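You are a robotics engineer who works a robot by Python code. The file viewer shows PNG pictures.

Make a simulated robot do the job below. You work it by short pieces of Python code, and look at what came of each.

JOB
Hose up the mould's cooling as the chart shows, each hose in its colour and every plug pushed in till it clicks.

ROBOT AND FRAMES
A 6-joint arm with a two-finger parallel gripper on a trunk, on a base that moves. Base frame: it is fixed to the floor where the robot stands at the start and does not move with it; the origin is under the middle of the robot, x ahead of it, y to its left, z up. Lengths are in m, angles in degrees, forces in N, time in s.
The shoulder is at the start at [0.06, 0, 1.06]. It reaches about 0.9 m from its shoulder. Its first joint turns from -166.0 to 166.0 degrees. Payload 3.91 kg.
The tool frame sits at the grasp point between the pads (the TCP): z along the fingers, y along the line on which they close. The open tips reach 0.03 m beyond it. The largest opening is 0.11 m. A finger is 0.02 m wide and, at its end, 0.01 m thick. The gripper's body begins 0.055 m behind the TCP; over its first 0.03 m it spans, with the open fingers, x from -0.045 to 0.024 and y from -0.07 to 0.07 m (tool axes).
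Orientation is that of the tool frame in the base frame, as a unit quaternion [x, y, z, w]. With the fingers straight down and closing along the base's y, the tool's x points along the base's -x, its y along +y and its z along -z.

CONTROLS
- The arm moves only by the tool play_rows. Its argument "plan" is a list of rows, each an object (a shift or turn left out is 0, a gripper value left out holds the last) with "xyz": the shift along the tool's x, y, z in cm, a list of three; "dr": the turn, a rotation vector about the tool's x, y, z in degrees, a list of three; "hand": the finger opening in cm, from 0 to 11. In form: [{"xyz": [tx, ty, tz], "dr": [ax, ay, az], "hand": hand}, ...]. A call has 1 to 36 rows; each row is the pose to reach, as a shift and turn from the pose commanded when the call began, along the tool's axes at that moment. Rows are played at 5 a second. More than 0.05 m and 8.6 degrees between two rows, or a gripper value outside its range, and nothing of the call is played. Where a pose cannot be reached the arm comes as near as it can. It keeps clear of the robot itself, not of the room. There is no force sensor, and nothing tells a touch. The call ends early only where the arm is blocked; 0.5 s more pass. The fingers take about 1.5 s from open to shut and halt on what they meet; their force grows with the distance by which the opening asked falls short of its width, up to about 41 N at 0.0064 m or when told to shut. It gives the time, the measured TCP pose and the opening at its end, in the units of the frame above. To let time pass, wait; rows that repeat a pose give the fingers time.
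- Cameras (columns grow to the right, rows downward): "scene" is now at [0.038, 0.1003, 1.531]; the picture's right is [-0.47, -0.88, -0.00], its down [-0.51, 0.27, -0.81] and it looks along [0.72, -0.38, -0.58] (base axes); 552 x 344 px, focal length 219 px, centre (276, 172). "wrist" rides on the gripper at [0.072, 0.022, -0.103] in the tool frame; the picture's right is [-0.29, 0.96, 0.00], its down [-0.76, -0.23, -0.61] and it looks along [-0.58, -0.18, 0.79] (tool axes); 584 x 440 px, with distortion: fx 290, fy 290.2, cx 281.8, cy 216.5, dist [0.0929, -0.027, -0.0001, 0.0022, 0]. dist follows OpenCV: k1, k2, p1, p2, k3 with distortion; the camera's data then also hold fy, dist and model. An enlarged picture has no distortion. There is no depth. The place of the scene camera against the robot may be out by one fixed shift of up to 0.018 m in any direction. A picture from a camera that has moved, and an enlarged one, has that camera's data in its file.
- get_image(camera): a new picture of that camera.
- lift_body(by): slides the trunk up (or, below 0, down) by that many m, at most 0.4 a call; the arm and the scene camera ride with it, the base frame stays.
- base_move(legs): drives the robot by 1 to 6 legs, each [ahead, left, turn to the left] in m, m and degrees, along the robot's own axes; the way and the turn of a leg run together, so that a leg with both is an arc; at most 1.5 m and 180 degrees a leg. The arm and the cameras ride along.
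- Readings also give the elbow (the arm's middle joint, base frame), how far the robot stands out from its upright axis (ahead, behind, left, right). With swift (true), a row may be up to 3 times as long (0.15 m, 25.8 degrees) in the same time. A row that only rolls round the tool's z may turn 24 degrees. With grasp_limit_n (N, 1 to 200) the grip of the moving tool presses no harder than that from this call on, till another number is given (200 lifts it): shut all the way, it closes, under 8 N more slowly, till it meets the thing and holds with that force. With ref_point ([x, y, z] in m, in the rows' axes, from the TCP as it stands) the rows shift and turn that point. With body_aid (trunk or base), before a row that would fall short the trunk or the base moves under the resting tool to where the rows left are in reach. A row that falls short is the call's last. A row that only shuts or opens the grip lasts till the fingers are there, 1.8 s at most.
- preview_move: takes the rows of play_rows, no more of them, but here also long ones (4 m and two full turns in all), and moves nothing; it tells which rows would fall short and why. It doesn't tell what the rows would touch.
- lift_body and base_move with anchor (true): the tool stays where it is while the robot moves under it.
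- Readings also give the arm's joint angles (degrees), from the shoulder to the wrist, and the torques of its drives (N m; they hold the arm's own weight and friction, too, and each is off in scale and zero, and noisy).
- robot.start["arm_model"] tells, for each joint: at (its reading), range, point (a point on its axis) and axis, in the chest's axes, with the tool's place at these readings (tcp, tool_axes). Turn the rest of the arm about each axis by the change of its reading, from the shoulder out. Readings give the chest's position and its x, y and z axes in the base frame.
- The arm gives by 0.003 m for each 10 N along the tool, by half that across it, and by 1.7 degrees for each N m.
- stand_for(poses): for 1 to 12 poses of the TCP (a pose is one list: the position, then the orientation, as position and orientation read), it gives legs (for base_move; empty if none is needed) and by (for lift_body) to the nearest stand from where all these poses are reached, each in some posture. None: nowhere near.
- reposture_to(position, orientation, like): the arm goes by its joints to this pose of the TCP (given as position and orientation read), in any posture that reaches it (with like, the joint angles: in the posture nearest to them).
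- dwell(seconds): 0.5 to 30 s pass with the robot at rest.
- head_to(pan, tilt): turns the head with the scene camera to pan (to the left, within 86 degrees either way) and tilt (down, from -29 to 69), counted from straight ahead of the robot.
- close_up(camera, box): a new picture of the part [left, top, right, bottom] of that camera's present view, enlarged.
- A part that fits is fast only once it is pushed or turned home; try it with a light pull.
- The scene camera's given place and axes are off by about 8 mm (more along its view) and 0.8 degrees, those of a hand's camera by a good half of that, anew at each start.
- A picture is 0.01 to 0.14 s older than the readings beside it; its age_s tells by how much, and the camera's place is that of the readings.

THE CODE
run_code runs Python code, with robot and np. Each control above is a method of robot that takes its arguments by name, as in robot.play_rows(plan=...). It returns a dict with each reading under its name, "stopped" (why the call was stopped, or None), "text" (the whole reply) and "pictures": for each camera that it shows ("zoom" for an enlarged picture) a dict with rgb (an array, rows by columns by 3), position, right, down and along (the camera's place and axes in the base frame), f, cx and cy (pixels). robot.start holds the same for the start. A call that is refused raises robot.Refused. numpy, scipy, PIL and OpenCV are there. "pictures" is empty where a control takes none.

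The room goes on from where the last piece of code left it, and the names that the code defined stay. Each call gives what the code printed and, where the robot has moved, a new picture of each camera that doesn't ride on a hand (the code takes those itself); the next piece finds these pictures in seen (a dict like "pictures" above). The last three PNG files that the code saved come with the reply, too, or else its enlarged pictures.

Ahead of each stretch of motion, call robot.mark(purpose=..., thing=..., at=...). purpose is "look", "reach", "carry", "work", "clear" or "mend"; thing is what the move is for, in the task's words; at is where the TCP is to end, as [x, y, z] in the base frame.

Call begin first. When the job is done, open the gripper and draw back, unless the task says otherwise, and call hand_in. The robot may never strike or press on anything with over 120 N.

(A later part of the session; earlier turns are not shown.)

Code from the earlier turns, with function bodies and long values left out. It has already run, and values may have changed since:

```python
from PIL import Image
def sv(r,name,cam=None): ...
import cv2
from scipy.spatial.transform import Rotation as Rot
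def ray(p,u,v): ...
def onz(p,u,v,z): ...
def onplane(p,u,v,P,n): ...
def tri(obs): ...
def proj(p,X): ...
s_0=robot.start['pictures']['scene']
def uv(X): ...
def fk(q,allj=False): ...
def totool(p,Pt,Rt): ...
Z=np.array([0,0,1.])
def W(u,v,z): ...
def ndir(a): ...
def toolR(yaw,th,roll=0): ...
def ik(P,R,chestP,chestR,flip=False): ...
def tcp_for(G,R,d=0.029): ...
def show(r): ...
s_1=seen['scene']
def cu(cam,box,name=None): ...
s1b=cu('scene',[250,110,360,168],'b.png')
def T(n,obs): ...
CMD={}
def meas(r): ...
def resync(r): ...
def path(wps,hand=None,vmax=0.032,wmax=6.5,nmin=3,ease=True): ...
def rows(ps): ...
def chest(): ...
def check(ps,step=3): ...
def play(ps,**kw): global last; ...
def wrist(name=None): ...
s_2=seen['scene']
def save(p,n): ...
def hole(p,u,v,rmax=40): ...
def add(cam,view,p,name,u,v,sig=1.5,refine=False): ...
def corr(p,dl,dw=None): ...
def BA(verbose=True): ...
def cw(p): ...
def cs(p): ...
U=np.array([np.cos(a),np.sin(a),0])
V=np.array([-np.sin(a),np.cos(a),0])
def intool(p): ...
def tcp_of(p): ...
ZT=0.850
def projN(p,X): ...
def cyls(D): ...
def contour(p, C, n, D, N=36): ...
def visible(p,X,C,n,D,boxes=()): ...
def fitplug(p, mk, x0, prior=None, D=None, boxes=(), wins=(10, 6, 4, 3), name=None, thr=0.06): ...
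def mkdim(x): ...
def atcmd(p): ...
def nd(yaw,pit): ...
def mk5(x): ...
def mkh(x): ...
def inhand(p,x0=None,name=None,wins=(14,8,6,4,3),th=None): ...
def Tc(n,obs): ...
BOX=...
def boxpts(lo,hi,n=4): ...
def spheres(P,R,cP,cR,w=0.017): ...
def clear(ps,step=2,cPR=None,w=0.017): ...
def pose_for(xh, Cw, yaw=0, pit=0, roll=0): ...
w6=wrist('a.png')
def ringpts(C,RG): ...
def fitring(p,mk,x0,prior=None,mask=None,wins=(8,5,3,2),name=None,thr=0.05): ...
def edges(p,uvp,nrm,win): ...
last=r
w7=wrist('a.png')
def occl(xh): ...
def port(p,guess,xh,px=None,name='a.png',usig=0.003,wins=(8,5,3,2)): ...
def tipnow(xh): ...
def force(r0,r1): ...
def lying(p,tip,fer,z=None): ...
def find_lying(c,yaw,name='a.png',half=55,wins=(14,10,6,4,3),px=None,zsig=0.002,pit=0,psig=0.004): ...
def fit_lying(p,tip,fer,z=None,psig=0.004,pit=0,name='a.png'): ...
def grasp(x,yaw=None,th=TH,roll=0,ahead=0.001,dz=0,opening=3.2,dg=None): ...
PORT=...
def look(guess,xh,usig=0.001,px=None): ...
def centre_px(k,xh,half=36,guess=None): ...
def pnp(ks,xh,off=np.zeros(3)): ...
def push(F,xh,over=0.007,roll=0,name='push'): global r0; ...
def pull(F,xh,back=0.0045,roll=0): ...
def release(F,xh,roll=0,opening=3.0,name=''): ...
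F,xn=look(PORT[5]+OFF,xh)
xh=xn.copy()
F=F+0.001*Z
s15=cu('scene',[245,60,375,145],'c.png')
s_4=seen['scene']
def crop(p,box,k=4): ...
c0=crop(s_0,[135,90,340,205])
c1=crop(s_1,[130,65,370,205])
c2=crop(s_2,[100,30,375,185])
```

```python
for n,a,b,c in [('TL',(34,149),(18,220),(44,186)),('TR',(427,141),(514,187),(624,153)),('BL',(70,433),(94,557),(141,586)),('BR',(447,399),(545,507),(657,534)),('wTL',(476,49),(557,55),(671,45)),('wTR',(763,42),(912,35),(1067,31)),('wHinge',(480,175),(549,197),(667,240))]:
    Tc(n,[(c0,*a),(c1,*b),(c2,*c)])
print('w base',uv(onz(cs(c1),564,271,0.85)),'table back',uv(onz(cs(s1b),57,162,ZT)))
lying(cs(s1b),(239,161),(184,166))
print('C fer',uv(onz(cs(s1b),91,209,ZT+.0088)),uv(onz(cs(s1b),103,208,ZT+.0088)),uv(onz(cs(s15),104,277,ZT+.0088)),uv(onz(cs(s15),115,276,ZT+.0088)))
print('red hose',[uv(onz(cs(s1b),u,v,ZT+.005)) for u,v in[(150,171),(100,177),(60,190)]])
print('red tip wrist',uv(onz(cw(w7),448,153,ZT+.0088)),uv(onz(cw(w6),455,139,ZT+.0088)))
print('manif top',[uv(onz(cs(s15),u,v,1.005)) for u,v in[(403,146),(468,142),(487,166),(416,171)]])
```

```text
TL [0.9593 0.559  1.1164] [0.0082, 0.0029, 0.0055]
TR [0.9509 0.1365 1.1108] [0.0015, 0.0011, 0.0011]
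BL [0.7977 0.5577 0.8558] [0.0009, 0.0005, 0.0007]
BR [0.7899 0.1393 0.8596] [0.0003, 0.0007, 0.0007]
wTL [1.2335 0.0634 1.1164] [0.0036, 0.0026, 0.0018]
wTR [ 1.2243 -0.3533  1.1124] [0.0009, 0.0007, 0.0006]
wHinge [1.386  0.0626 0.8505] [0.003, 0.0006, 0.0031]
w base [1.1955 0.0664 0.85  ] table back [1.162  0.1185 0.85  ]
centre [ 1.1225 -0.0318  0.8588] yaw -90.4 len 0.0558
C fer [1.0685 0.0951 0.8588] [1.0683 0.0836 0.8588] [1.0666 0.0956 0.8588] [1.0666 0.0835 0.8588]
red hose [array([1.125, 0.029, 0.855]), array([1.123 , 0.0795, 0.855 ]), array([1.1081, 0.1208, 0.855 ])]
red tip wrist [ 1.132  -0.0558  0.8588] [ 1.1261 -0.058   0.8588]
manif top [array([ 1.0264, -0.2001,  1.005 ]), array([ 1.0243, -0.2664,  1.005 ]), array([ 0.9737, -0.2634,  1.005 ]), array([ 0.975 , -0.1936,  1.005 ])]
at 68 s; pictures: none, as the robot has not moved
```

```python
BOX['plug5']=([0.704,-0.075,0.894],[0.747,-0.056,0.913])
rel,P1,R1=release(F,xh,name='black plug in port 5')
r=play(rel)
ps=path([(P1-0.06*R1[:,2],R1)],hand=3.2,vmax=0.025);r=play(ps)
robot.mark(purpose='reach',thing='rear black hose, right plug',at=W(1.067,0.075,0.884).tolist())
up=last['trunk travel left (down, up)'][1];print(up)
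z0=last['chest position'][2]
r=robot.lift_body(by=round(up-0.005,3));last=r;show(r)
r=robot.head_to(pan=-10,tilt=60);last=r;show(r);resync(r)
```

```text
t 68.9 tcp [ 0.7187 -0.0649  0.9284] err mm [0.  1.2 0.1] deg [0.17 0.23 0.  ] grip 0.0304 q [15.6, 20.6, 0.0, 102.8, 21.4, 26.5, -33.7] tq [-0.54, -11.06, -0.03, -6.49, 0.05, -0.36, -0.02] chest z 0.9588
t 70.4 tcp [ 0.6848 -0.067   0.9774] err mm [-1.2 -0.6 -1.2] deg [0.17 0.23 0.  ] grip 0.0318 q [17.4, 11.2, 0.0, 104.1, 18.3, 34.6, -31.2] tq [-0.65, -8.6, 0.07, -7.24, 0.17, -0.49, -0.02] chest z 0.9588
0.19
{'stopped': None, 'time_s': 73.2, 'position': [0.6244, -0.291, 1.1626], 'orientation': [0.158, 0.946, -0.045, 0.279], 'grip_width': 0.0318, 'joint angles': [17.4, 11.2, 0.0, 104.3, 18.4, 34.4, -31.3], 'robot x, y, heading': [0.2013, -0.0316, -20.3], 'chest position': [0.2014, -0.0307, 1.1435], 'head pan, tilt': [-8.1, 44.1]}
{'stopped': None, 'time_s': 74.4, 'position': [0.6243, -0.2908, 1.1629], 'orientation': [0.158, 0.946, -0.045, 0.279], 'grip_width': 0.0318, 'joint angles': [17.4, 11.2, 0.0, 104.3, 18.3, 34.4, -31.2], 'robot x, y, heading': [0.2012, -0.0316, -20.3], 'chest position': [0.2014, -0.0307, 1.1435], 'head pan, tilt': [-9.9, 60.0]}
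at 74 s; pictures: scene
```

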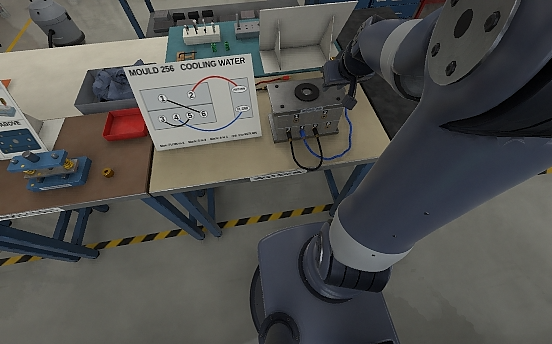

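```python
s_5=seen['scene'];cP,cR=chest()
s5t=cu('scene',[235,200,415,344],'a.png');s5h=cu('scene',[235,55,365,185],'b.png')
pp=cs(s_5)
for dz in(-0.1655,-0.2,-0.25):
    print(dz,proj(pp,cP+cR@[0.06,0,dz]).round(0),[(cR.T@(onz(pp,u,v,cP[2]+dz)-cP)).round(3)[:2] for u,v in[(320,222),(275,231),(258,245),(258,340),(388,310),(298,262)]])
print([(cR.T@(onz(pp,u,v,0.25)-cP)).round(3)[:2] for u,v in[(250,295),(257,266)]])
```

```text
-0.1655 [331. 265.] [array([ 0.169, -0.001]), array([0.165, 0.124]), array([0.137, 0.173]), array([-0.058,  0.198]), array([-0.053, -0.098]), array([0.08, 0.08])]
-0.2 [329. 266.] [array([ 0.178, -0.009]), array([0.174, 0.123]), array([0.145, 0.175]), array([-0.062,  0.201]), array([-0.057, -0.112]), array([0.084, 0.076])]
-0.25 [325. 268.] [array([ 0.191, -0.021]), array([0.187, 0.121]), array([0.155, 0.178]), array([-0.069,  0.206]), array([-0.063, -0.133]), array([0.089, 0.071])]
[array([0.046, 0.286]), array([0.18 , 0.232])]
at 74 s; pictures: a.png, b.png
```

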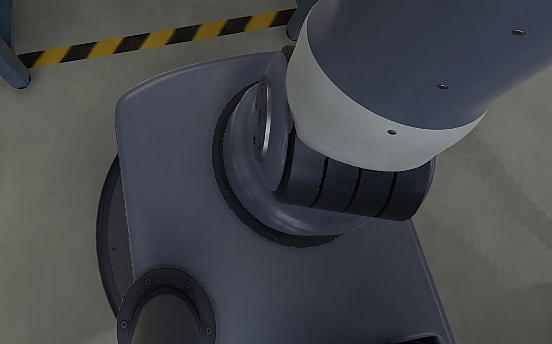

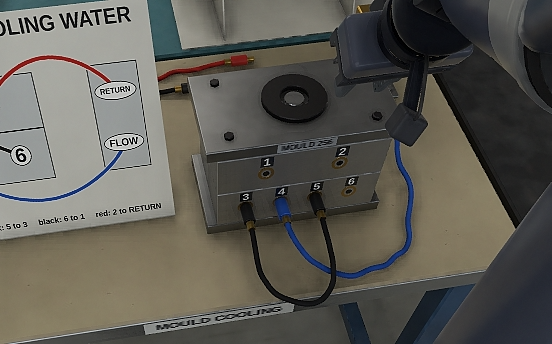

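```python
print('legs',[uv(onz(cs(s_1),u,v,0.02)) for u,v in[(345,285),(361,281),(199,305)]])
print('A apex',uv(tri([(cs(s5h),305,305),(cs(s_4),322,211.5)])[0]))
BOX.pop('chart');
for i in range(8):
    t0,t1=i/8,(i+1)/8;BOX['ch%d'%i]=([0.788+0.163*t0,0.135,0.856+0.257*t0],[0.793+0.163*t1,0.56,0.856+0.257*t1])
BOX['chb']=([0.79,0.135,0.85],[0.985,0.56,0.858]);BOX['rib']=([0.9,0.2,0.85],[0.985,0.5,1.0])
BOX['white']=([1.222,-0.355,1.05],[1.3,0.066,1.116]);BOX['whiteb']=([1.195,-0.355,0.85],[1.39,0.066,0.86]);BOX['wrib']=([1.2,-0.28,0.85],[1.39,-0.01,1.05])
BOX['table']=([0.61,-0.375,0.80],[1.162,0.56,0.850]);BOX['manif']=([0.980,-0.266,0.85],[1.035,-0.199,1.005])
cC=W(1.067,0.068,ZT+.0088);cRd=W(1.125,-0.030,ZT+.0088);cRm=np.c_[U,V,Z]
def dg_for(th,roll=0): t=np.radians(th);return (0.03*np.cos(t)+0.01*np.sin(t)+0.0017-0.0088)/np.cos(t)
for bv in(0.04,-0.03,-0.08):
    cPR=(W(0.385,bv,1.1435),cRm);print('--- base v',bv)
    for th,roll in[(5,0),(10,0),(15,0),(20,0)]:
        R=toolR(-90,th,roll);print('C',th,roll,end=' ');clear([(tcp_for(cC,R,dg_for(th)),R,0)],cPR=cPR,w=.032)
    for th,roll in[(15,0),(15,6),(25,5),(33,5)]:
        R=toolR(-90,th,roll);print('red',th,roll,end=' ');clear([(tcp_for(cRd,R,dg_for(th)),R,0)],cPR=cPR,w=.032)
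```

```text
legs [array([ 0.6592, -0.3164,  0.02  ]), array([ 0.6666, -0.4263,  0.02  ]), array([0.6844, 0.5871, 0.02  ])]
A apex [ 0.587  -0.0085  0.8765]
--- base v 0.04
C 5 0 0 [1.067 0.07  0.882] [-4. 74. 44. -6. 62. 97.] [(2, 'finger', 'table'), (8, 'fore', 'ch7')]
C 10 0 0 [1.067 0.072 0.883] [ -6.  75.  43. -11.  64. 101.] [(-7, 'fore', 'ch7'), (2, 'finger', 'table'), (22, 'fore', 'ch6')]
C 15 0 0 [1.067 0.075 0.883] [ -8.  75.  42. -16.  65. 105.] [(-20, 'fore', 'ch7'), (2, 'finger', 'table'), (13, 'fore', 'ch6')]
C 20 0 0 [1.067 0.077 0.883] [-10.  76.  41. -21.  68. 109.] [(-29, 'fore', 'ch7'), (2, 'finger', 'table'), (5, 'fore', 'ch6')]
red 15 0 0 [ 1.125 -0.023  0.883] [  1.  87.  17. -15.  76.  93.] [(2, 'finger', 'table'), (20, 'body', 'wrib')]
red 15 6 0 [ 1.122 -0.023  0.883] [  1.  81.  30. -17.  63.  97.] [(0, 'finger', 'table')]
red 25 5 0 [ 1.123 -0.019  0.883] [ -2.  84.  27. -27.  68. 104.] [(0, 'finger', 'table'), (21, 'fore', 'ch7')]
red 33 5 0 [ 1.123 -0.015  0.882] [ -5.  86.  24. -35.  72. 108.] [(-3, 'fore', 'ch7'), (0, 'finger', 'table'), (8, 'fore', 'ch6')]
--- base v -0.03
C 5 0 0 [1.067 0.07  0.882] [-11.  76.  41.  -5.  65. 103.] [(2, 'finger', 'table'), (16, 'fore', 'ch7')]
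C 10 0 0 [1.067 0.072 0.883] [-12.  77.  39. -11.  67. 107.] [(0, 'fore', 'ch7'), (2, 'finger', 'table')]
C 15 0 0 [1.067 0.075 0.883] [-14.  78.  37. -16.  70. 110.] [(-15, 'fore', 'ch7'), (2, 'finger', 'table'), (14, 'fore', 'ch6')]
C 20 0 0 [1.067 0.077 0.883] [-16.  79.  35. -20.  73. 113.] [(-27, 'fore', 'ch7'), (2, 'finger', 'table'), (2, 'fore', 'ch6')]
red 15 0 0 [ 1.125 -0.023  0.883] [ -5.  88.  16. -15.  78.  98.] [(2, 'finger', 'table'), (20, 'body', 'wrib')]
red 15 6 0 [ 1.122 -0.023  0.883] [ -5.  82.  29. -17.  66. 103.] [(0, 'finger', 'table')]
red 25 5 0 [ 1.123 -0.019  0.883] [ -8.  85.  24. -27.  72. 108.] [(0, 'finger', 'table')]
red 33 5 0 [ 1.123 -0.015  0.882] [-11.  89.  19. -34.  77. 111.] [(0, 'finger', 'table'), (13, 'fore', 'ch7'), (19, 'fore', 'ch6')]
--- base v -0.08
C 5 0 0 [1.067 0.07  0.882] [-15.  78.  36.  -5.  67. 107.] [(2, 'finger', 'table'), (22, 'fore', 'ch7')]
C 10 0 0 [1.067 0.072 0.883] [-17.  79.  34. -10.  70. 110.] [(2, 'finger', 'table'), (5, 'fore', 'ch7')]
C 15 0 0 [1.067 0.075 0.883] [-18.  81.  31. -15.  74. 113.] [(-11, 'fore', 'ch7'), (2, 'finger', 'table'), (14, 'fore', 'ch6')]
C 20 0 0 [1.067 0.077 0.883] [-20.  83.  28. -19.  78. 115.] [(-24, 'fore', 'ch7'), (-1, 'fore', 'ch6'), (2, 'finger', 'table')]
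red 15 0 0 [ 1.125 -0.023  0.883] [ -9.  90.  10. -15.  82. 102.] [(2, 'finger', 'table'), (20, 'body', 'wrib')]
red 15 6 0 [ 1.122 -0.023  0.883] [ -9.  83.  26. -17.  69. 106.] [(0, 'finger', 'table')]
red 25 5 0 [ 1.123 -0.019  0.883] [-13.  88.  18. -26.  77. 110.] [(0, 'finger', 'table')]
red 33 5 0 [ 1.123 -0.015  0.882] [-15.  93.  10. -33.  83. 112.] [(0, 'finger', 'table'), (16, 'fore', 'top'), (21, 'fore', 'ring'), (22, 'fore', 'ch7')]
at 74 s; pictures: none, as the robot has not moved
```

```python
def drive_to(u,v,**kw):
    global last
    x,y,h=last['robot x, y, heading'];d=W(u,v,0)[:2]-[x,y];h=np.radians(h)
    r=robot.base_move(legs=[[float(d@[np.cos(h),np.sin(h)]),float(d@[-np.sin(h),np.cos(h)]),0]],**kw);last=r;show(r)
    print('base',uv(np.r_[r['robot x, y, heading'][:2],0]),'tcp',uv(np.array(r['position'])))
    if r['stopped']: print(r['text'])
    return r
def resync2(r):
    P,R=meas(r);p=wrist();P2,R2=tcp_of(p);CMD['P']=(P+P2)/2;CMD['R']=Rot.from_matrix([R,R2]).mean().as_matrix()
r=drive_to(0.385,-0.03);resync2(r)
s6b=cu('scene',[200,40,400,240],'a.png')
```

```text
{'stopped': None, 'time_s': 76.3, 'position': [0.7784, -0.4172, 1.1635], 'orientation': [0.156, 0.946, -0.045, 0.28], 'grip_width': 0.0318, 'joint angles': [17.3, 11.2, 0.0, 104.3, 18.3, 34.5, -31.2], 'robot x, y, heading': [0.3522, -0.1598, -20.4], 'chest position': [0.3554, -0.1588, 1.1445], 'head pan, tilt': [-9.9, 60.0]}
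base [ 0.3853 -0.0334  0.    ] tcp [ 0.8729 -0.1342  1.1635]
at 76 s; pictures: scene, a.png
```

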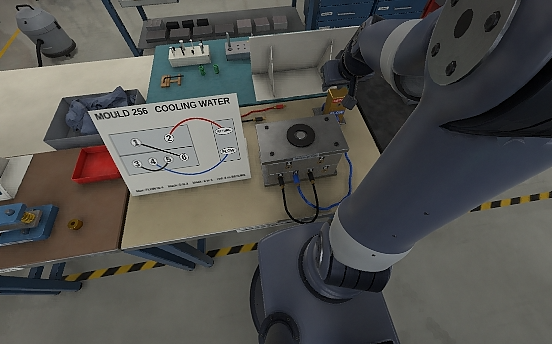

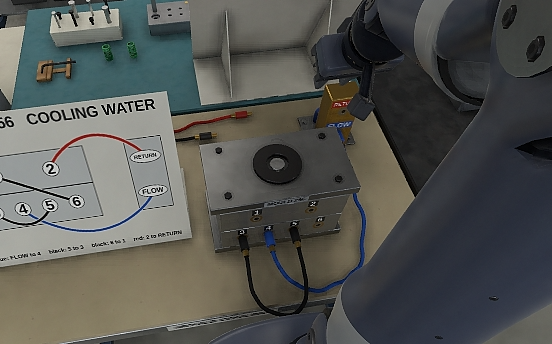

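```python
s_6=seen['scene'];s6c=cu('scene',[225,80,317,137],'a.png')
```

```text
at 76 s; pictures: a.png
```

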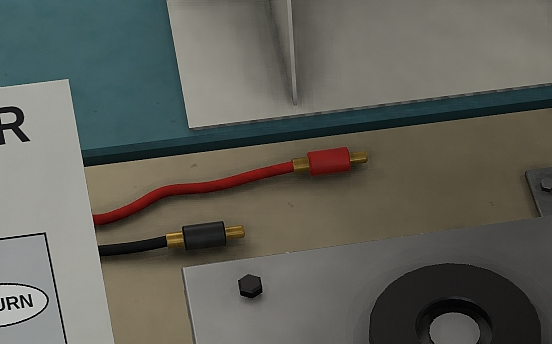

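```python
cC,yC=lying(cs(s6c),(244,231),(166,241));cRd,yR=lying(cs(s6c),(367,157),(292,166))
Tc('TR',[(c0,427,141),(c1,514,187),(c2,624,153),(s6c,69,80)])
print('mould BL',uv(onz(cs(s6c),183,268,1.028)))
Rg=toolR(-90,0);Pg=tcp_for(cC,Rg,dg_for(0));print(dg_for(0))
wps=[(W(.98,-0.03,1.11),toolR(-55,12)),(W(1.055,0.05,1.0),toolR(-86,1)),(Pg-0.045*Rg[:,2],Rg)]
ps=path(wps,hand=3.3,vmax=0.033,wmax=7);clear(ps,w=0.033);clear([(Pg,Rg,0)],w=.033)
```

```text
centre [1.0679 0.0689 0.8588] yaw -91.1 len 0.0561
centre [ 1.1234 -0.0324  0.8588] yaw -91.5 len 0.0563
TR [0.9435 0.1362 1.1138] [0.0013, 0.0021, 0.0008, 0.0016]
mould BL [0.888 0.093 1.028]
0.022899999999999997
0 [ 0.875 -0.131  1.163] [ 17.  11. 104.  16.  34. -27.] []
2 [ 0.894 -0.114  1.159] [ 10.  14. 100.   1.  38.   0.] []
4 [ 0.918 -0.091  1.15 ] [ 3. 20. 93. -9. 45. 25.] []
6 [ 0.943 -0.067  1.135] [ -1.  27.  84. -13.  54.  43.] []
8 [ 0.968 -0.042  1.118] [ -4.  35.  75. -13.  62.  57.] []
10 [ 0.993 -0.017  1.098] [ -6.  42.  66. -10.  68.  70.] []
12 [1.023 0.014 1.062] [-7. 51. 57. -5. 71. 82.] []
14 [1.05  0.044 1.014] [-9. 59. 49. -2. 71. 92.] []
16 [1.065 0.063 0.957] [-10.  67.  45.  -0.  68.  98.] []
18 [1.068 0.069 0.927] [-10.  70.  43.   0.  66.  99.] []
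0 [1.068 0.069 0.882] [-10.  75.  42.   0.  63.  99.] [(2, 'finger', 'table')]
at 76 s; pictures: none, as the robot has not moved
```

```python
r=play(ps)
pL=find_lying(cC,yC,half=60);print(projN(atcmd(pL),np.array([cC,cC+0.029*ndir(yC),cC-0.027*ndir(yC)])))
```

```text
t 80.5 tcp [1.0693 0.0708 0.9266] err mm [ 1.4  2.  -0.1] deg [0.13 0.19 0.07] grip 0.033 q [-10.0, 70.7, 0.0, 42.5, 0.2, 66.7, 99.1] tq [-0.03, -24.09, 0.06, -5.73, 0.04, -0.02, -0.11] chest z 1.1448
pic tcp - cmd [ 0.1349  0.8472 -0.3196]
[[295.1894 220.8018]
 [335.8122 360.2502]
 [250.0362  65.802 ]]
at 81 s; pictures: scene, c.png, b.png
```

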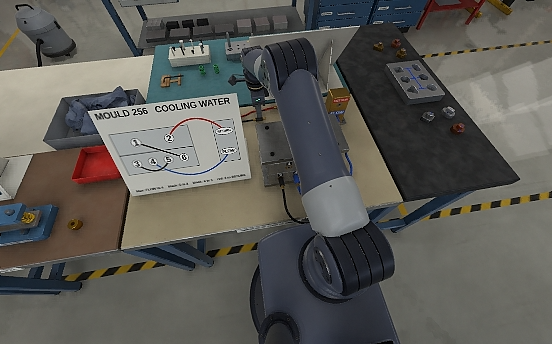

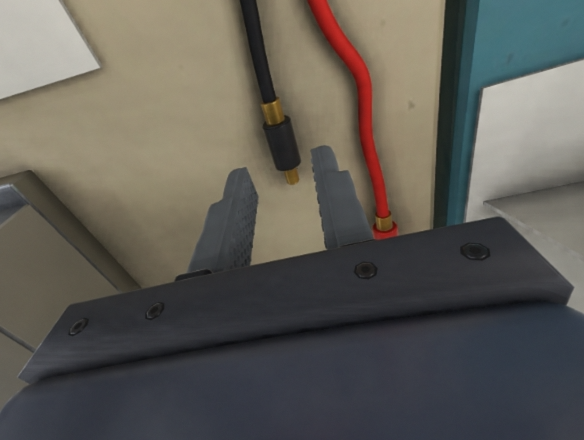

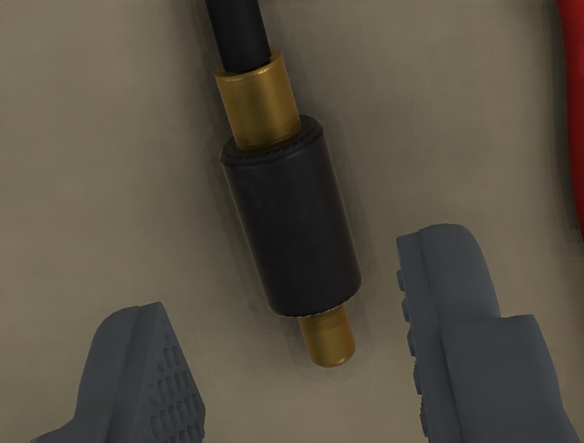

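```python
x=fit_lying(pL,(333,356),(248,66),z=ZT+0.0088,name='c.png')
assert abs(x[2]-0.859)<0.003
for v in(0.0,-0.02,-0.04,-0.06):
    R=toolR(-90,33);print(v,end=' ');clear([(tcp_for(W(1.065,v,ZT+.0088),R,0.028),R,0)],w=.03)
```

```text
centre [1.0676 0.0694 0.8588] yaw -91.1 len 0.055
fit n 108 med res 0.47 sd [0.05 0.12 0.3  1.66 3.44]
plug [1.0677 0.0695 0.8586] [-90.9  -0. ]
0.0 0 [1.065 0.015 0.882] [-15.  80.  37. -33.  74. 117.] [(-17, 'fore', 'ch7'), (-1, 'fore', 'ch6'), (2, 'finger', 'table')]
-0.02 0 [ 1.065 -0.005  0.882] [-13.  79.  39. -34.  73. 116.] [(-1, 'fore', 'ch7'), (2, 'finger', 'table'), (13, 'fore', 'ch6')]
-0.04 0 [ 1.065 -0.025  0.882] [-12.  79.  41. -34.  71. 115.] [(2, 'finger', 'table'), (14, 'fore', 'ch7')]
-0.06 0 [ 1.065 -0.045  0.882] [-10.  78.  42. -35.  70. 114.] [(2, 'finger', 'table')]
at 81 s; pictures: c.png
```

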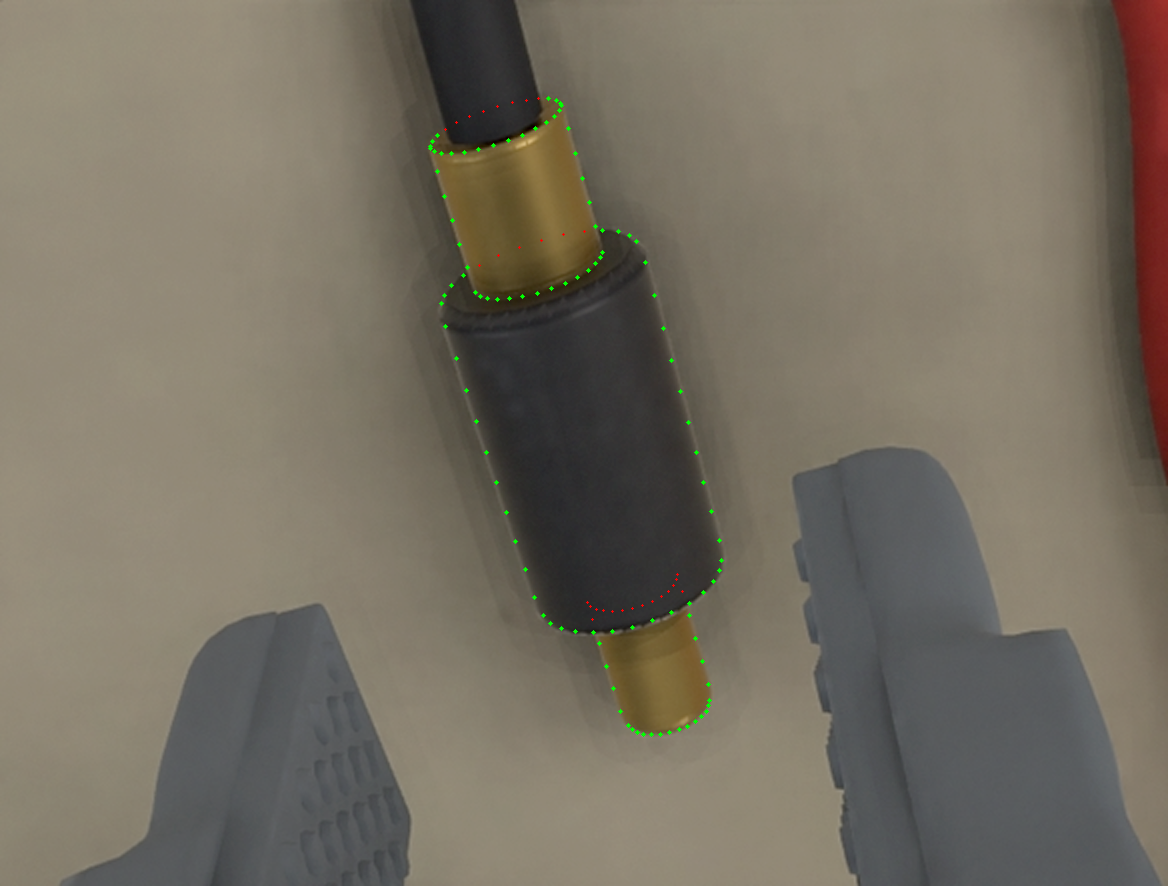

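```python
Rg=toolR(-90.5,0);Pg=tcp_for(W(*x[:3]),Rg,0.0227)
ps=path([(Pg,Rg)],hand=3.3,vmax=0.015);r=play(ps+[(Pg,Rg,0)])
assert 0.014<r['grip_width']<0.019
c2_=W(1.063,-0.07,x[2]);Pd=tcp_for(c2_,Rg,0.0227)
robot.mark(purpose='carry',thing='rear black hose, out from behind the chart',at=Pd.tolist())
ps=path([(Pg+0.006*Z-0.02*V,Rg),(Pd+0.006*Z+0.02*V,Rg),(Pd,Rg)],vmax=0.025);r=play(ps)
wrist('a.png');s7b=cu('scene',[200,60,360,160],'b.png')
```

```text
t 82.7 tcp [1.0678 0.0689 0.8811] err mm [ 0.1 -0.6 -0.2] deg [0.11 0.35 0.16] grip 0.0162 q [-10.0, 75.2, 0.0, 41.8, 0.1, 63.2, 99.6] tq [-0.71, -23.72, 0.28, -5.78, 0.03, 0.13, -0.07] chest z 1.1448
t 84.7 tcp [ 1.0639 -0.0693  0.8811] err mm [ 0.9  0.7 -0.2] deg [0.11 0.35 0.16] grip 0.0162 q [2.8, 73.4, 0.0, 45.7, 0.1, 61.1, 86.8] tq [-0.41, -23.54, -0.07, -5.71, -0.1, 0.0, -0.04] chest z 1.1448
at 85 s; pictures: scene, a.png, b.png
```

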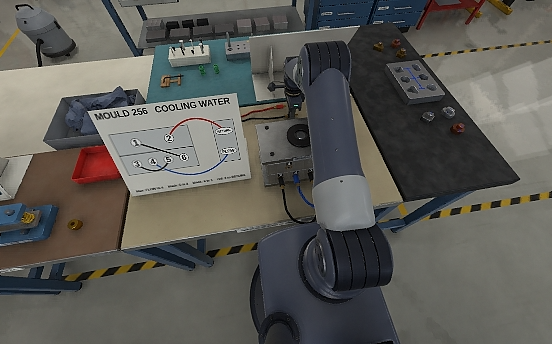

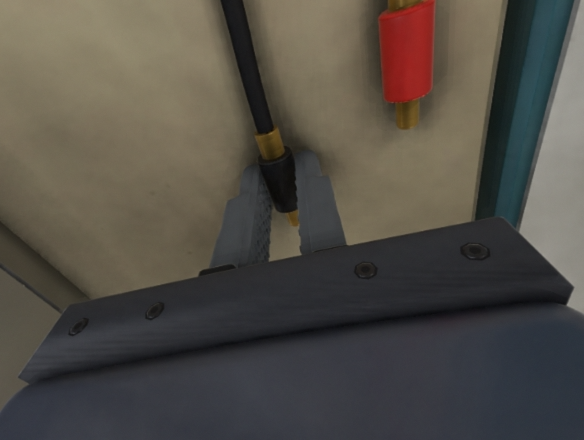

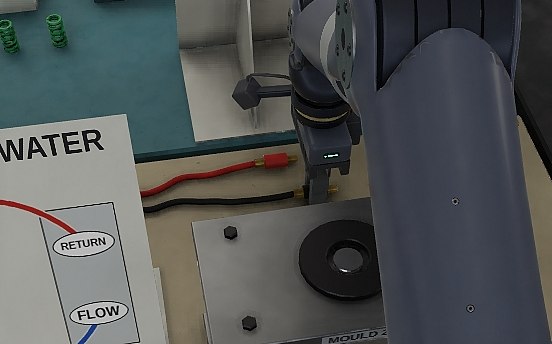

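```python
robot.mark(purpose='reach',thing='rear black plug, tilted grip',at=tcp_for(c2_,toolR(-90.5,33),0.028).tolist())
ps=[(CMD['P'],CMD['R'],2.5)]
for th in(4,10.5,17.5,24.5,30,33):
    R=toolR(-90.5,th);ps.append((tcp_for(c2_+0.001*th/33*ndir(-90.5)+0.0003*Z,R,dg_for(th)),R,2.5))
clear(ps,2,w=.025);r=play(ps)
p=cu('wrist',[225,115,355,225],'b.png');pp=atcmd(p)
x=fitplug(pp,mk5,[*uv(c2_),np.radians(-90.5),0],prior=lambda x:[x[4]/0.004],wins=(16,10,6,4,3),name='a.png');print(x[:3],np.degrees(x[3:]))
```

```text
0 [ 1.063 -0.07   0.881] [ 3. 73. 47.  0. 60. 87.] [(1, 'finger', 'table')]
2 [ 1.063 -0.066  0.883] [ -1.  73.  47. -12.  61.  97.] [(2, 'finger', 'table')]
4 [ 1.063 -0.06   0.883] [ -6.  75.  45. -27.  65. 109.] [(2, 'finger', 'table')]
6 [ 1.063 -0.056  0.882] [ -9.  78.  43. -35.  69. 114.] [(2, 'finger', 'table')]
t 86.8 tcp [ 1.0637 -0.0549  0.8823] err mm [ 0.6  0.8 -0.1] deg [ 0.16 -0.12 -0.05] grip 0.0251 q [-8.9, 77.6, 0.0, 42.8, -35.1, 69.1, 114.3] tq [-0.21, -23.3, 0.09, -6.14, -0.6, 0.34, -0.05] chest z 1.1448
fit n 98 med res 0.53 sd [0.08 0.43 0.22 1.45 2.48]
[ 1.0639 -0.0678  0.8592] [-90.6028  -0.3102]
at 87 s; pictures: scene, b.png, a.png
```

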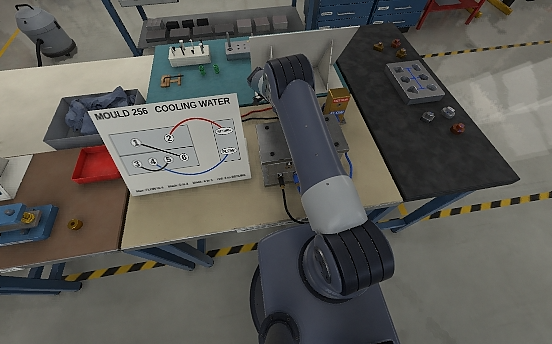

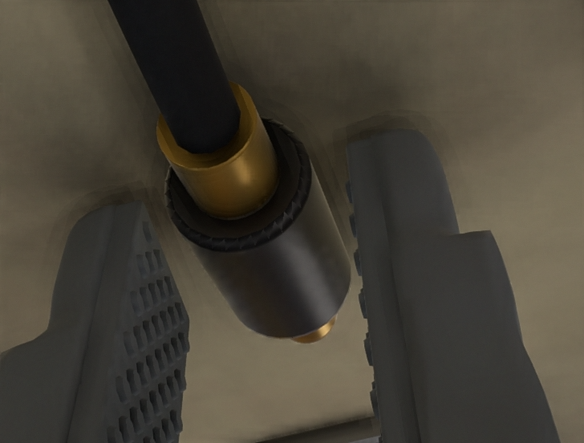

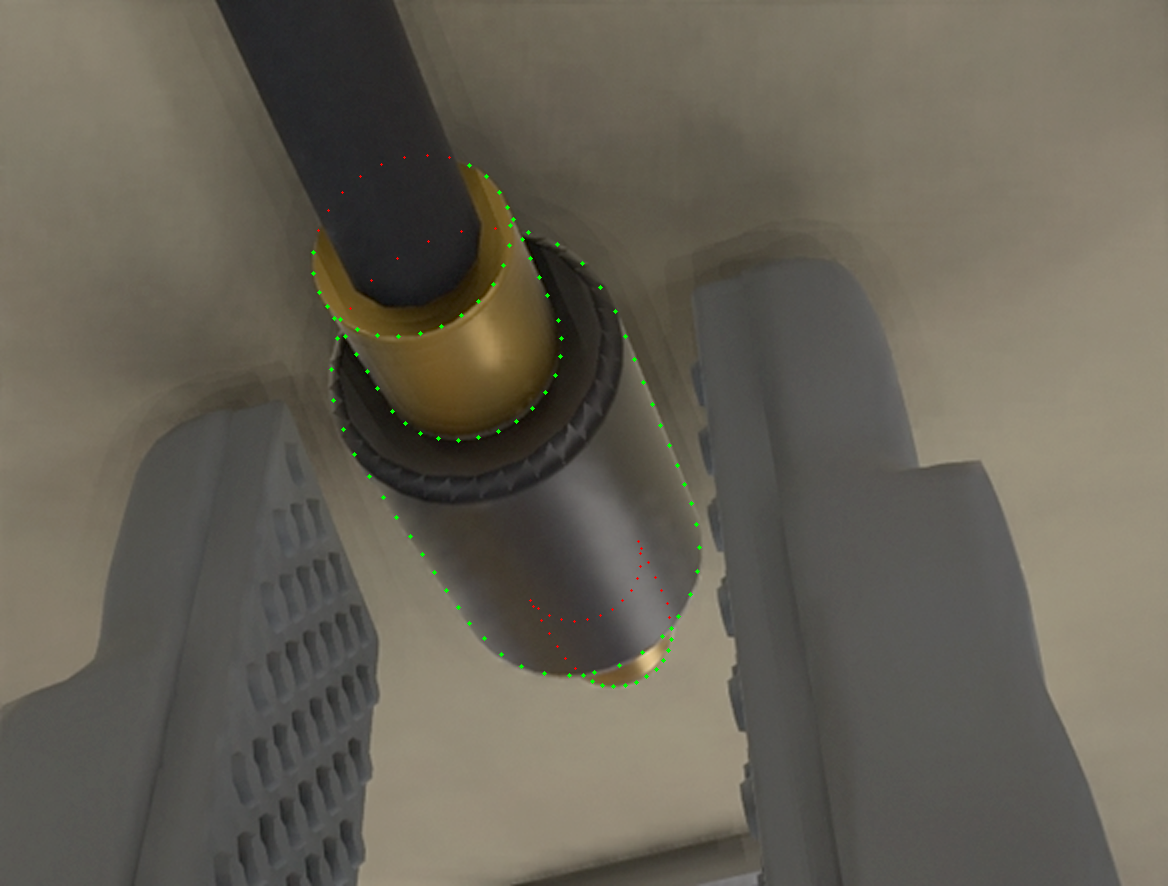

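```python
Rg=toolR(-90.5,33);Pg=tcp_for(W(*x[:3])+0.001*ndir(-90.5),Rg,0.028)
r=play([(Pg,Rg,2.5),(Pg,Rg,0)])
p=cu('wrist',[235,125,345,220]);xh=inhand(p,th=33);xh[4]*=0.5
assert 0.014<r['grip_width']<0.019
robot.mark(purpose='carry',thing='rear black hose to port 6',at=pose_for(xh,PORT[6]-0.015*U)[0].tolist())
wps=[pose_for(xh,W(1.062,-.105,.95),-88,8),pose_for(xh,W(1.055,-.13,1.10),-78,22),pose_for(xh,W(1.04,-.11,1.27),-62,35)]
ps=path(wps,vmax=0.03,wmax=6);clear(ps)
print(robot.preview_move(plan=rows(ps))['text'])
```

```text
t 87.5 tcp [ 1.0642 -0.0535  0.8833] err mm [0.3 0.1 0.6] deg [ 0.15 -0.08  0.1 ] grip 0.0165 q [-9.0, 77.8, 0.0, 42.5, -35.0, 69.3, 114.4] tq [-0.55, -23.74, 0.16, -5.28, -0.55, 0.38, 0.01] chest z 1.1448
fit n 75 med res 0.7 sd [0.29 0.1  0.5  2.63 2.73]
in hand mm [ 0.09  0.14 26.8 ] angles [33.22 -0.31]
0 [ 1.064 -0.057  0.889] [ -9.  77.  43. -36.  70. 114.] [(9, 'finger', 'table')]
2 [ 1.063 -0.077  0.936] [ -8.  72.  46. -40.  72. 113.] []
4 [ 1.06  -0.092  0.993] [ -8.  66.  50. -45.  74. 111.] []
6 [ 1.056 -0.103  1.05 ] [ -9.  60.  54. -51.  75. 109.] []
8 [ 1.051 -0.108  1.108] [ -9.  54.  58. -57.  75. 107.] []
10 [ 1.045 -0.107  1.166] [-10.  47.  62. -63.  74. 104.] []
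12 [ 1.037 -0.1    1.224] [-12.  41.  66. -67.  72. 101.] []
14 [ 1.029 -0.09   1.273] [-13.  35.  68. -71.  71.  97.] []
15 [ 1.028 -0.088  1.28 ] [-14.  35.  68. -71.  71.  97.] []
every row is in reach
at 88 s; pictures: scene, 184_zoom.png
```

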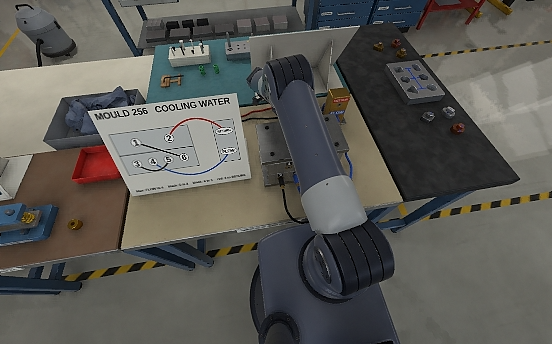

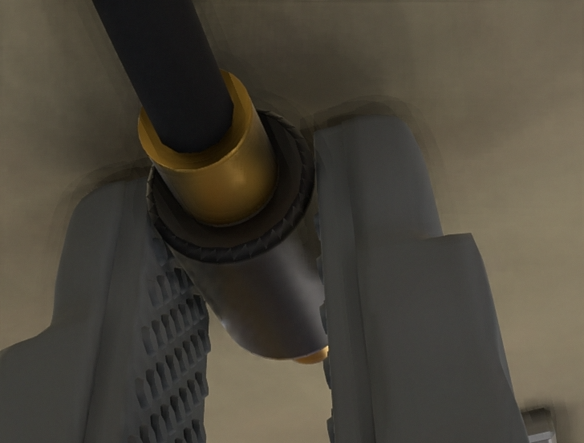

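```python
r=play(ps)
s8=cu('scene',[200,10,360,170],'a.png');wrist('b.png');
```

```text
t 91.1 tcp [ 1.0285 -0.0868  1.2795] err mm [ 0.3  1.4 -0.5] deg [-0.32  0.2  -0.13] grip 0.0165 q [-13.7, 35.0, 0.0, 67.7, -71.1, 71.6, 96.4] tq [-0.5, -16.76, 0.04, -7.48, -1.11, 0.29, 0.01] chest z 1.1448
at 92 s; pictures: scene, a.png, b.png
```

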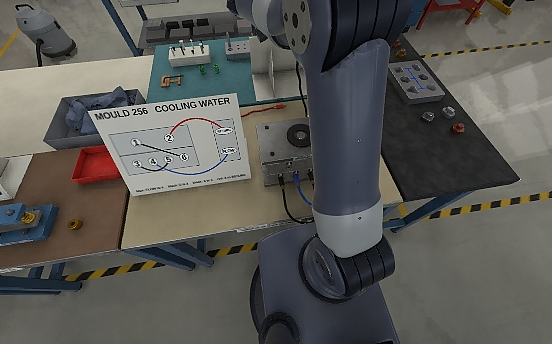

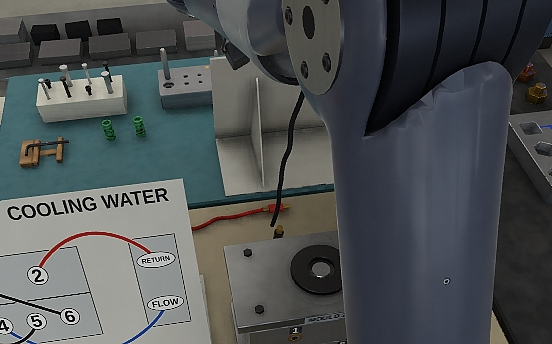

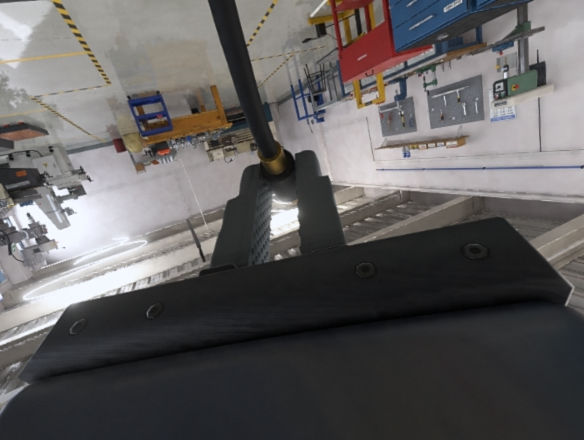

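```python
print(uv(onplane(cs(s8),278,229,W(1.015,0,0),U)),uv(onplane(cs(s8),300,98,W(1.015,0,0),U)))
s8b=cu('scene',[250,70,342,140],'a.png')
```

```text
[ 1.015  -0.0157  0.9124] [ 1.015  -0.044   1.1631]
at 95 s; pictures: a.png
```

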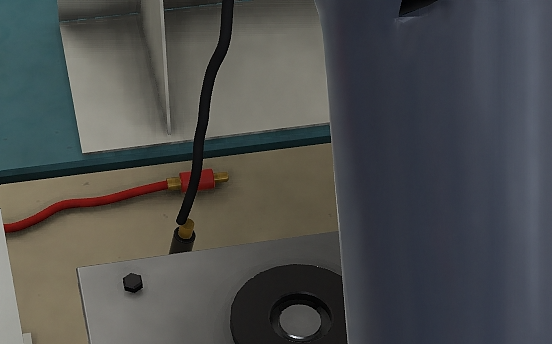

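```python
wps=[pose_for(xh,W(1.02,-.085,1.38),-56,38),pose_for(xh,W(.985,-.05,1.485),-48,40)]
ps=path(wps,vmax=0.025,wmax=6);clear(ps);print(robot.preview_move(plan=rows(ps))['text'])
r=play(ps)
s9=cu('scene',[200,0,360,160],'a.png')
```

```text
0 [ 1.027 -0.087  1.286] [-14.  34.  68. -71.  71.  96.] []
2 [ 1.021 -0.079  1.324] [-15.  31.  67. -71.  72.  92.] []
4 [ 1.011 -0.069  1.368] [-16.  27.  65. -71.  72.  87.] []
6 [ 0.999 -0.058  1.411] [-17.  24.  63. -70.  73.  81.] []
8 [ 0.985 -0.045  1.453] [-19.  21.  61. -69.  73.  75.] []
10 [ 0.97  -0.033  1.488] [-21.  18.  59. -68.  74.  70.] []
11 [ 0.968 -0.031  1.493] [-21.  18.  58. -68.  74.  70.] []
every row is in reach
t 101.2 tcp [ 0.9679 -0.0308  1.4939] err mm [0.2 0.3 1.1] deg [ 0.15  0.31 -0.54] grip 0.0165 q [-21.4, 18.3, 0.0, 57.2, -67.5, 74.9, 69.1] tq [-0.21, -12.12, 0.07, -7.61, -1.14, -0.37, 0.0] chest z 1.1445
at 102 s; pictures: scene, a.png
```

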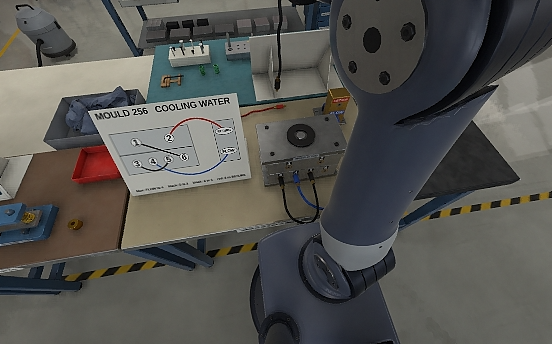

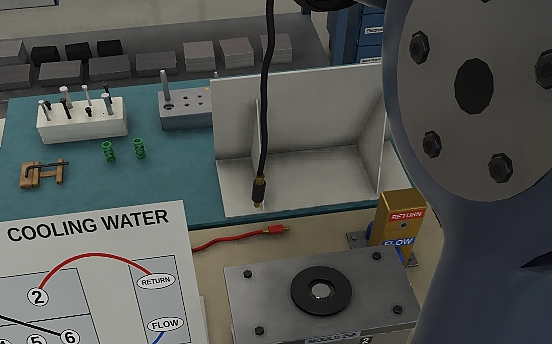

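```python
for u in(0.93,0.95): print(uv(onplane(cs(s9),258,207,W(u,0,0),U)),uv(onplane(cs(s9),260,176,W(u,0,0),U)))
r=drive_to(0.19,0.16);resync2(r)
s10b=cu('scene',[200,0,360,160],'a.png')
```

```text
[0.93   0.0319 1.0953] [0.93   0.0279 1.1464]
[0.95   0.0289 1.0775] [0.95   0.0247 1.1306]
{'stopped': None, 'time_s': 106.8, 'position': [0.7812, -0.1008, 1.494], 'orientation': [0.445, 0.67, -0.332, 0.494], 'grip_width': 0.0165, 'joint angles': [-21.3, 17.9, 0.0, 57.7, -67.4, 74.3, 69.0], 'robot x, y, heading': [0.2336, 0.0936, -20.3], 'chest position': [0.2317, 0.0939, 1.1435], 'head pan, tilt': [-9.9, 60.0]}
base [0.1891 0.166  0.    ] tcp [0.7702 0.1651 1.494 ]
at 108 s; pictures: scene, a.png
```

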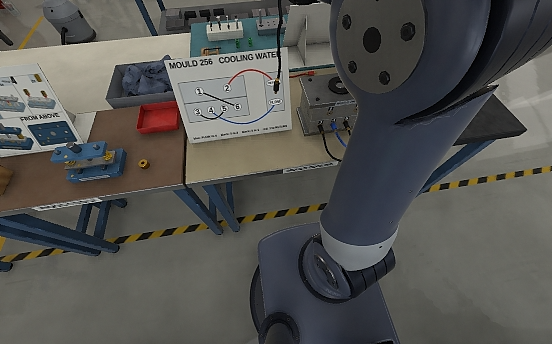

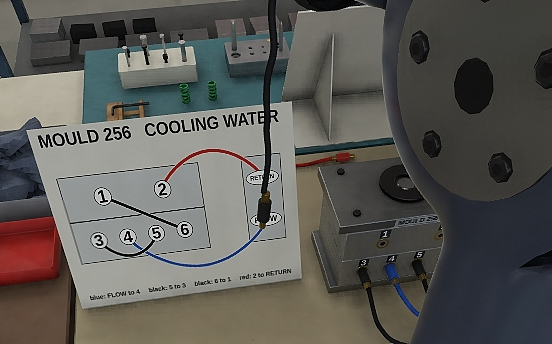

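```python
r=robot.lift_body(by=-0.185);last=r;show(r);resync2(r)
ims=[]
import time
for i in range(6):
    p=cu('scene',[245,40,315,130]);ims.append(p);time.sleep(0.1)
print([p['rgb'].shape for p in ims][0])
Image.fromarray(np.hstack([p['rgb'][:,150:400] for p in ims])).save('a.png')
```

```text
{'stopped': None, 'time_s': 113.5, 'position': [0.778, -0.1011, 1.3092], 'orientation': [0.445, 0.67, -0.332, 0.494], 'grip_width': 0.0165, 'joint angles': [-21.2, 17.8, 0.0, 58.1, -67.4, 74.2, 69.3], 'robot x, y, heading': [0.2336, 0.0935, -20.3], 'chest position': [0.2316, 0.0945, 0.961], 'head pan, tilt': [-9.9, 60.0]}
(344, 552, 3)
at 117 s; pictures: scene, a.png
```

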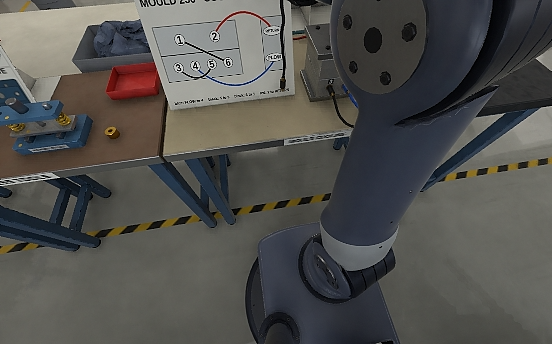

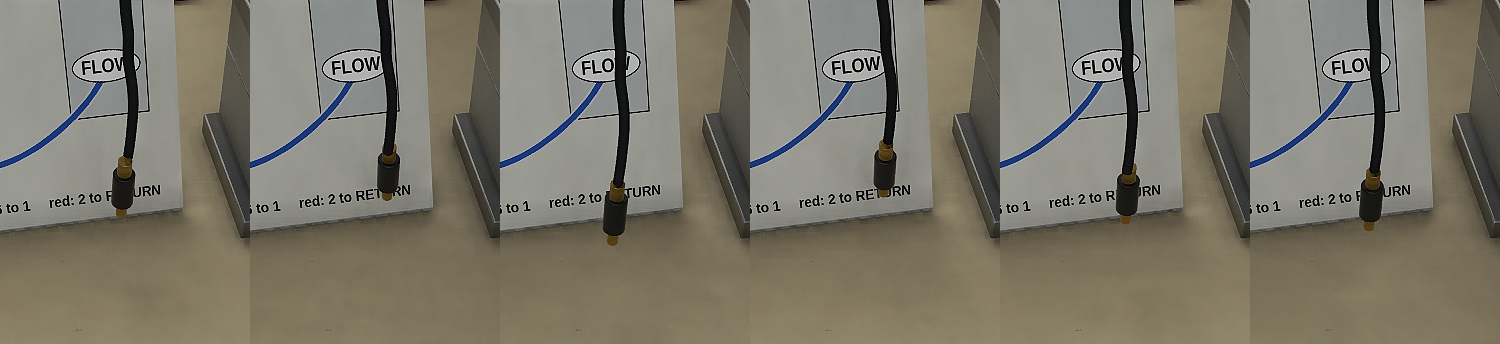

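```python
for z in(0.88,0.90,0.92): print(uv(onz(cs(ims[0]),270,218,z)))
c,n,_=mkh(xh);print('held',uv(CMD['P']+CMD['R']@c))
r=robot.head_to(pan=-14,tilt=44);last=r
p=cu('wrist',[235,125,345,220]);xn=inhand(p,xh,wins=(8,6,4,3))
```

```text
[0.7597 0.2007 0.88  ]
[0.7375 0.205  0.9   ]
[0.7153 0.2093 0.92  ]
held [0.7856 0.1448 1.301 ]
fit n 71 med res 0.48 sd [0.22 0.09 0.39 2.29 2.  ]
in hand mm [ 0.21  0.18 26.57] angles [33.44 -0.48]
at 122 s; pictures: scene, 210_zoom.png
```

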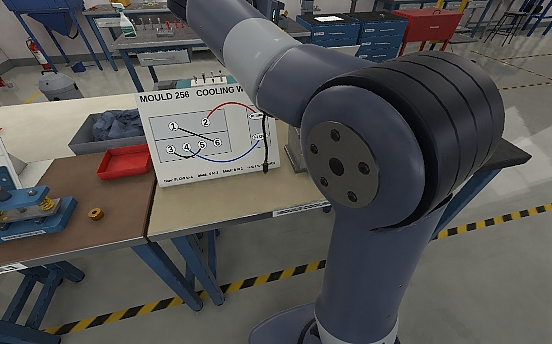

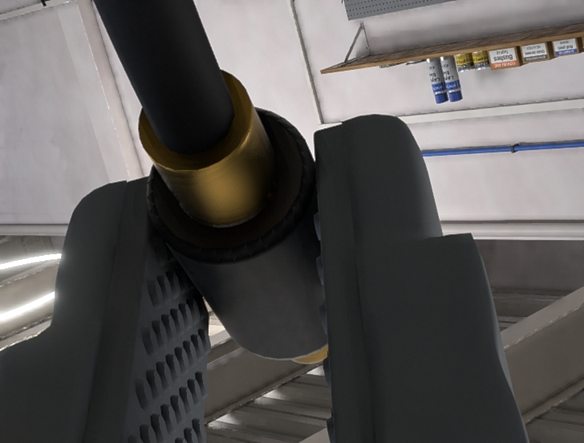

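```python
xh=xn.copy();xh[4]*=0.5
OFF=W(0.0008,-0.0002,-0.0003)
wps=[pose_for(xh,W(.782,.192,1.255),-50,38),pose_for(xh,W(.76,.12,1.195),-50,32),pose_for(xh,W(.72,.01,1.11),-42,20),pose_for(xh,W(.683,-.083,1.0),-22,8),pose_for(xh,W(.685,-.108,.935),-5,1),pose_for(xh,PORT[6]+OFF-0.052*U+0.005*V+0.001*Z)]
ps1=path(wps[:3],vmax=0.022,wmax=5)
ps=path(wps,vmax=0.024,wmax=5);clear(ps);print(robot.preview_move(plan=rows(ps))['text'])
clear([pose_for(xh,PORT[6]-0.014*U)+(0,)])
```

```text
0 [0.768 0.169 1.306] [-22.  18.  58. -68.  75.  70.] []
2 [0.767 0.202 1.282] [-26.  20.  59. -69.  79.  75.] []
4 [0.761 0.197 1.243] [-26.  19.  65. -68.  78.  80.] []
6 [0.75  0.159 1.219] [-21.  16.  73. -65.  72.  80.] []
8 [0.739 0.121 1.194] [-15.  12.  79. -62.  66.  79.] []
10 [0.726 0.083 1.169] [ -9.   9.  85. -56.  58.  74.] []
12 [0.712 0.046 1.144] [ -1.   7.  90. -50.  49.  66.] []
14 [0.699 0.011 1.115] [  8.   6.  94. -40.  40.  53.] []
16 [ 0.685 -0.021  1.085] [ 16.   6.  97. -26.  32.  34.] []
18 [ 0.672 -0.053  1.052] [25.  8. 99. -5. 28.  6.] []
20 [ 0.667 -0.079  1.017] [ 33.  13.  99.  17.  29. -25.] []
22 [ 0.668 -0.096  0.986] [ 37.  19.  96.  28.  35. -45.] []
24 [ 0.672 -0.109  0.948] [ 40.  25.  93.  33.  39. -60.] [(24, 'finger', 'plug5')]
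26 [ 0.681 -0.113  0.926] [ 40.  29.  91.  36.  39. -65.] [(17, 'finger', 'plug5')]
every row is in reach
0 [ 0.719 -0.118  0.926] [ 37.  33.  85.  33.  39. -60.] [(4, 'finger', 'mould'), (15, 'finger', 'base'), (16, 'body', 'top'), (16, 'finger', 'plug5')]
at 125 s; pictures: scene
```

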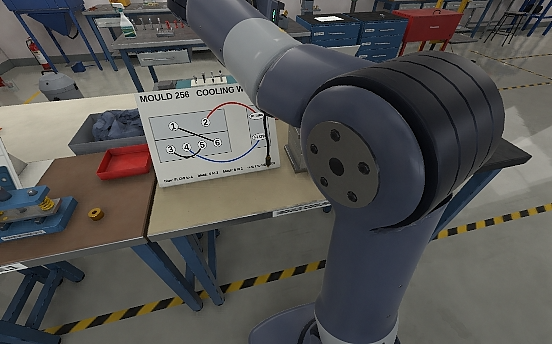

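```python
r=play(ps1)
s11=cu('scene',[215,120,345,215],'a.png')
```

```text
t 131.4 tcp [0.7053 0.0251 1.1269] err mm [1.2 1.1 0.9] deg [-0.29 -0.24  0.09] grip 0.0165 q [4.3, 5.9, 0.0, 92.3, -44.1, 43.4, 58.7] tq [-0.29, -8.49, 0.37, -7.73, -0.58, -0.5, -0.06] chest z 0.961
at 131 s; pictures: scene, a.png
```

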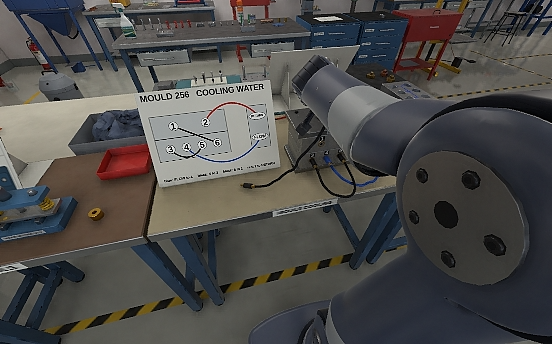

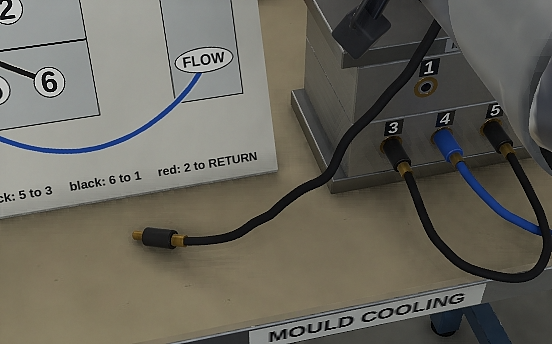

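```python
lying(cs(s11),(132,235),(187,241))
ps=path(wps[3:],vmax=0.024,wmax=5);r=play(ps)
F,xn=look(PORT[6]+OFF,xh,usig=0.002)
```

```text
centre [0.7259 0.268  0.8588] yaw 67.1 len 0.0522
t 134.6 tcp [ 0.6827 -0.1148  0.9262] err mm [ 1.4 -1.8 -0.3] deg [-0.01  0.09 -0.01] grip 0.0165 q [39.9, 29.2, 0.0, 91.3, 35.5, 38.5, -65.2] tq [-0.2, -14.46, -0.08, -6.46, 0.39, -0.09, -0.07] chest z 0.9611
fit n 74 med res 0.53 sd [0.25 0.1  0.42 2.44 2.46]
in hand mm [ 0.09  0.01 27.16] angles [33.15 -0.69]
ring n 57 med 0.24 sd [1.29 0.24 0.48]
port (cmd frame) [ 0.7478 -0.1171  0.9038] vs guess mm [0.  0.7 0.6]
port - tip mm [22.5842 -3.9438 -0.1096] axis [ 1.     -0.0079  0.0051]
pic tcp - cmd [ 0.4093 -0.4747 -1.4105]
at 135 s; pictures: scene, c.png, b.png, a.png
```

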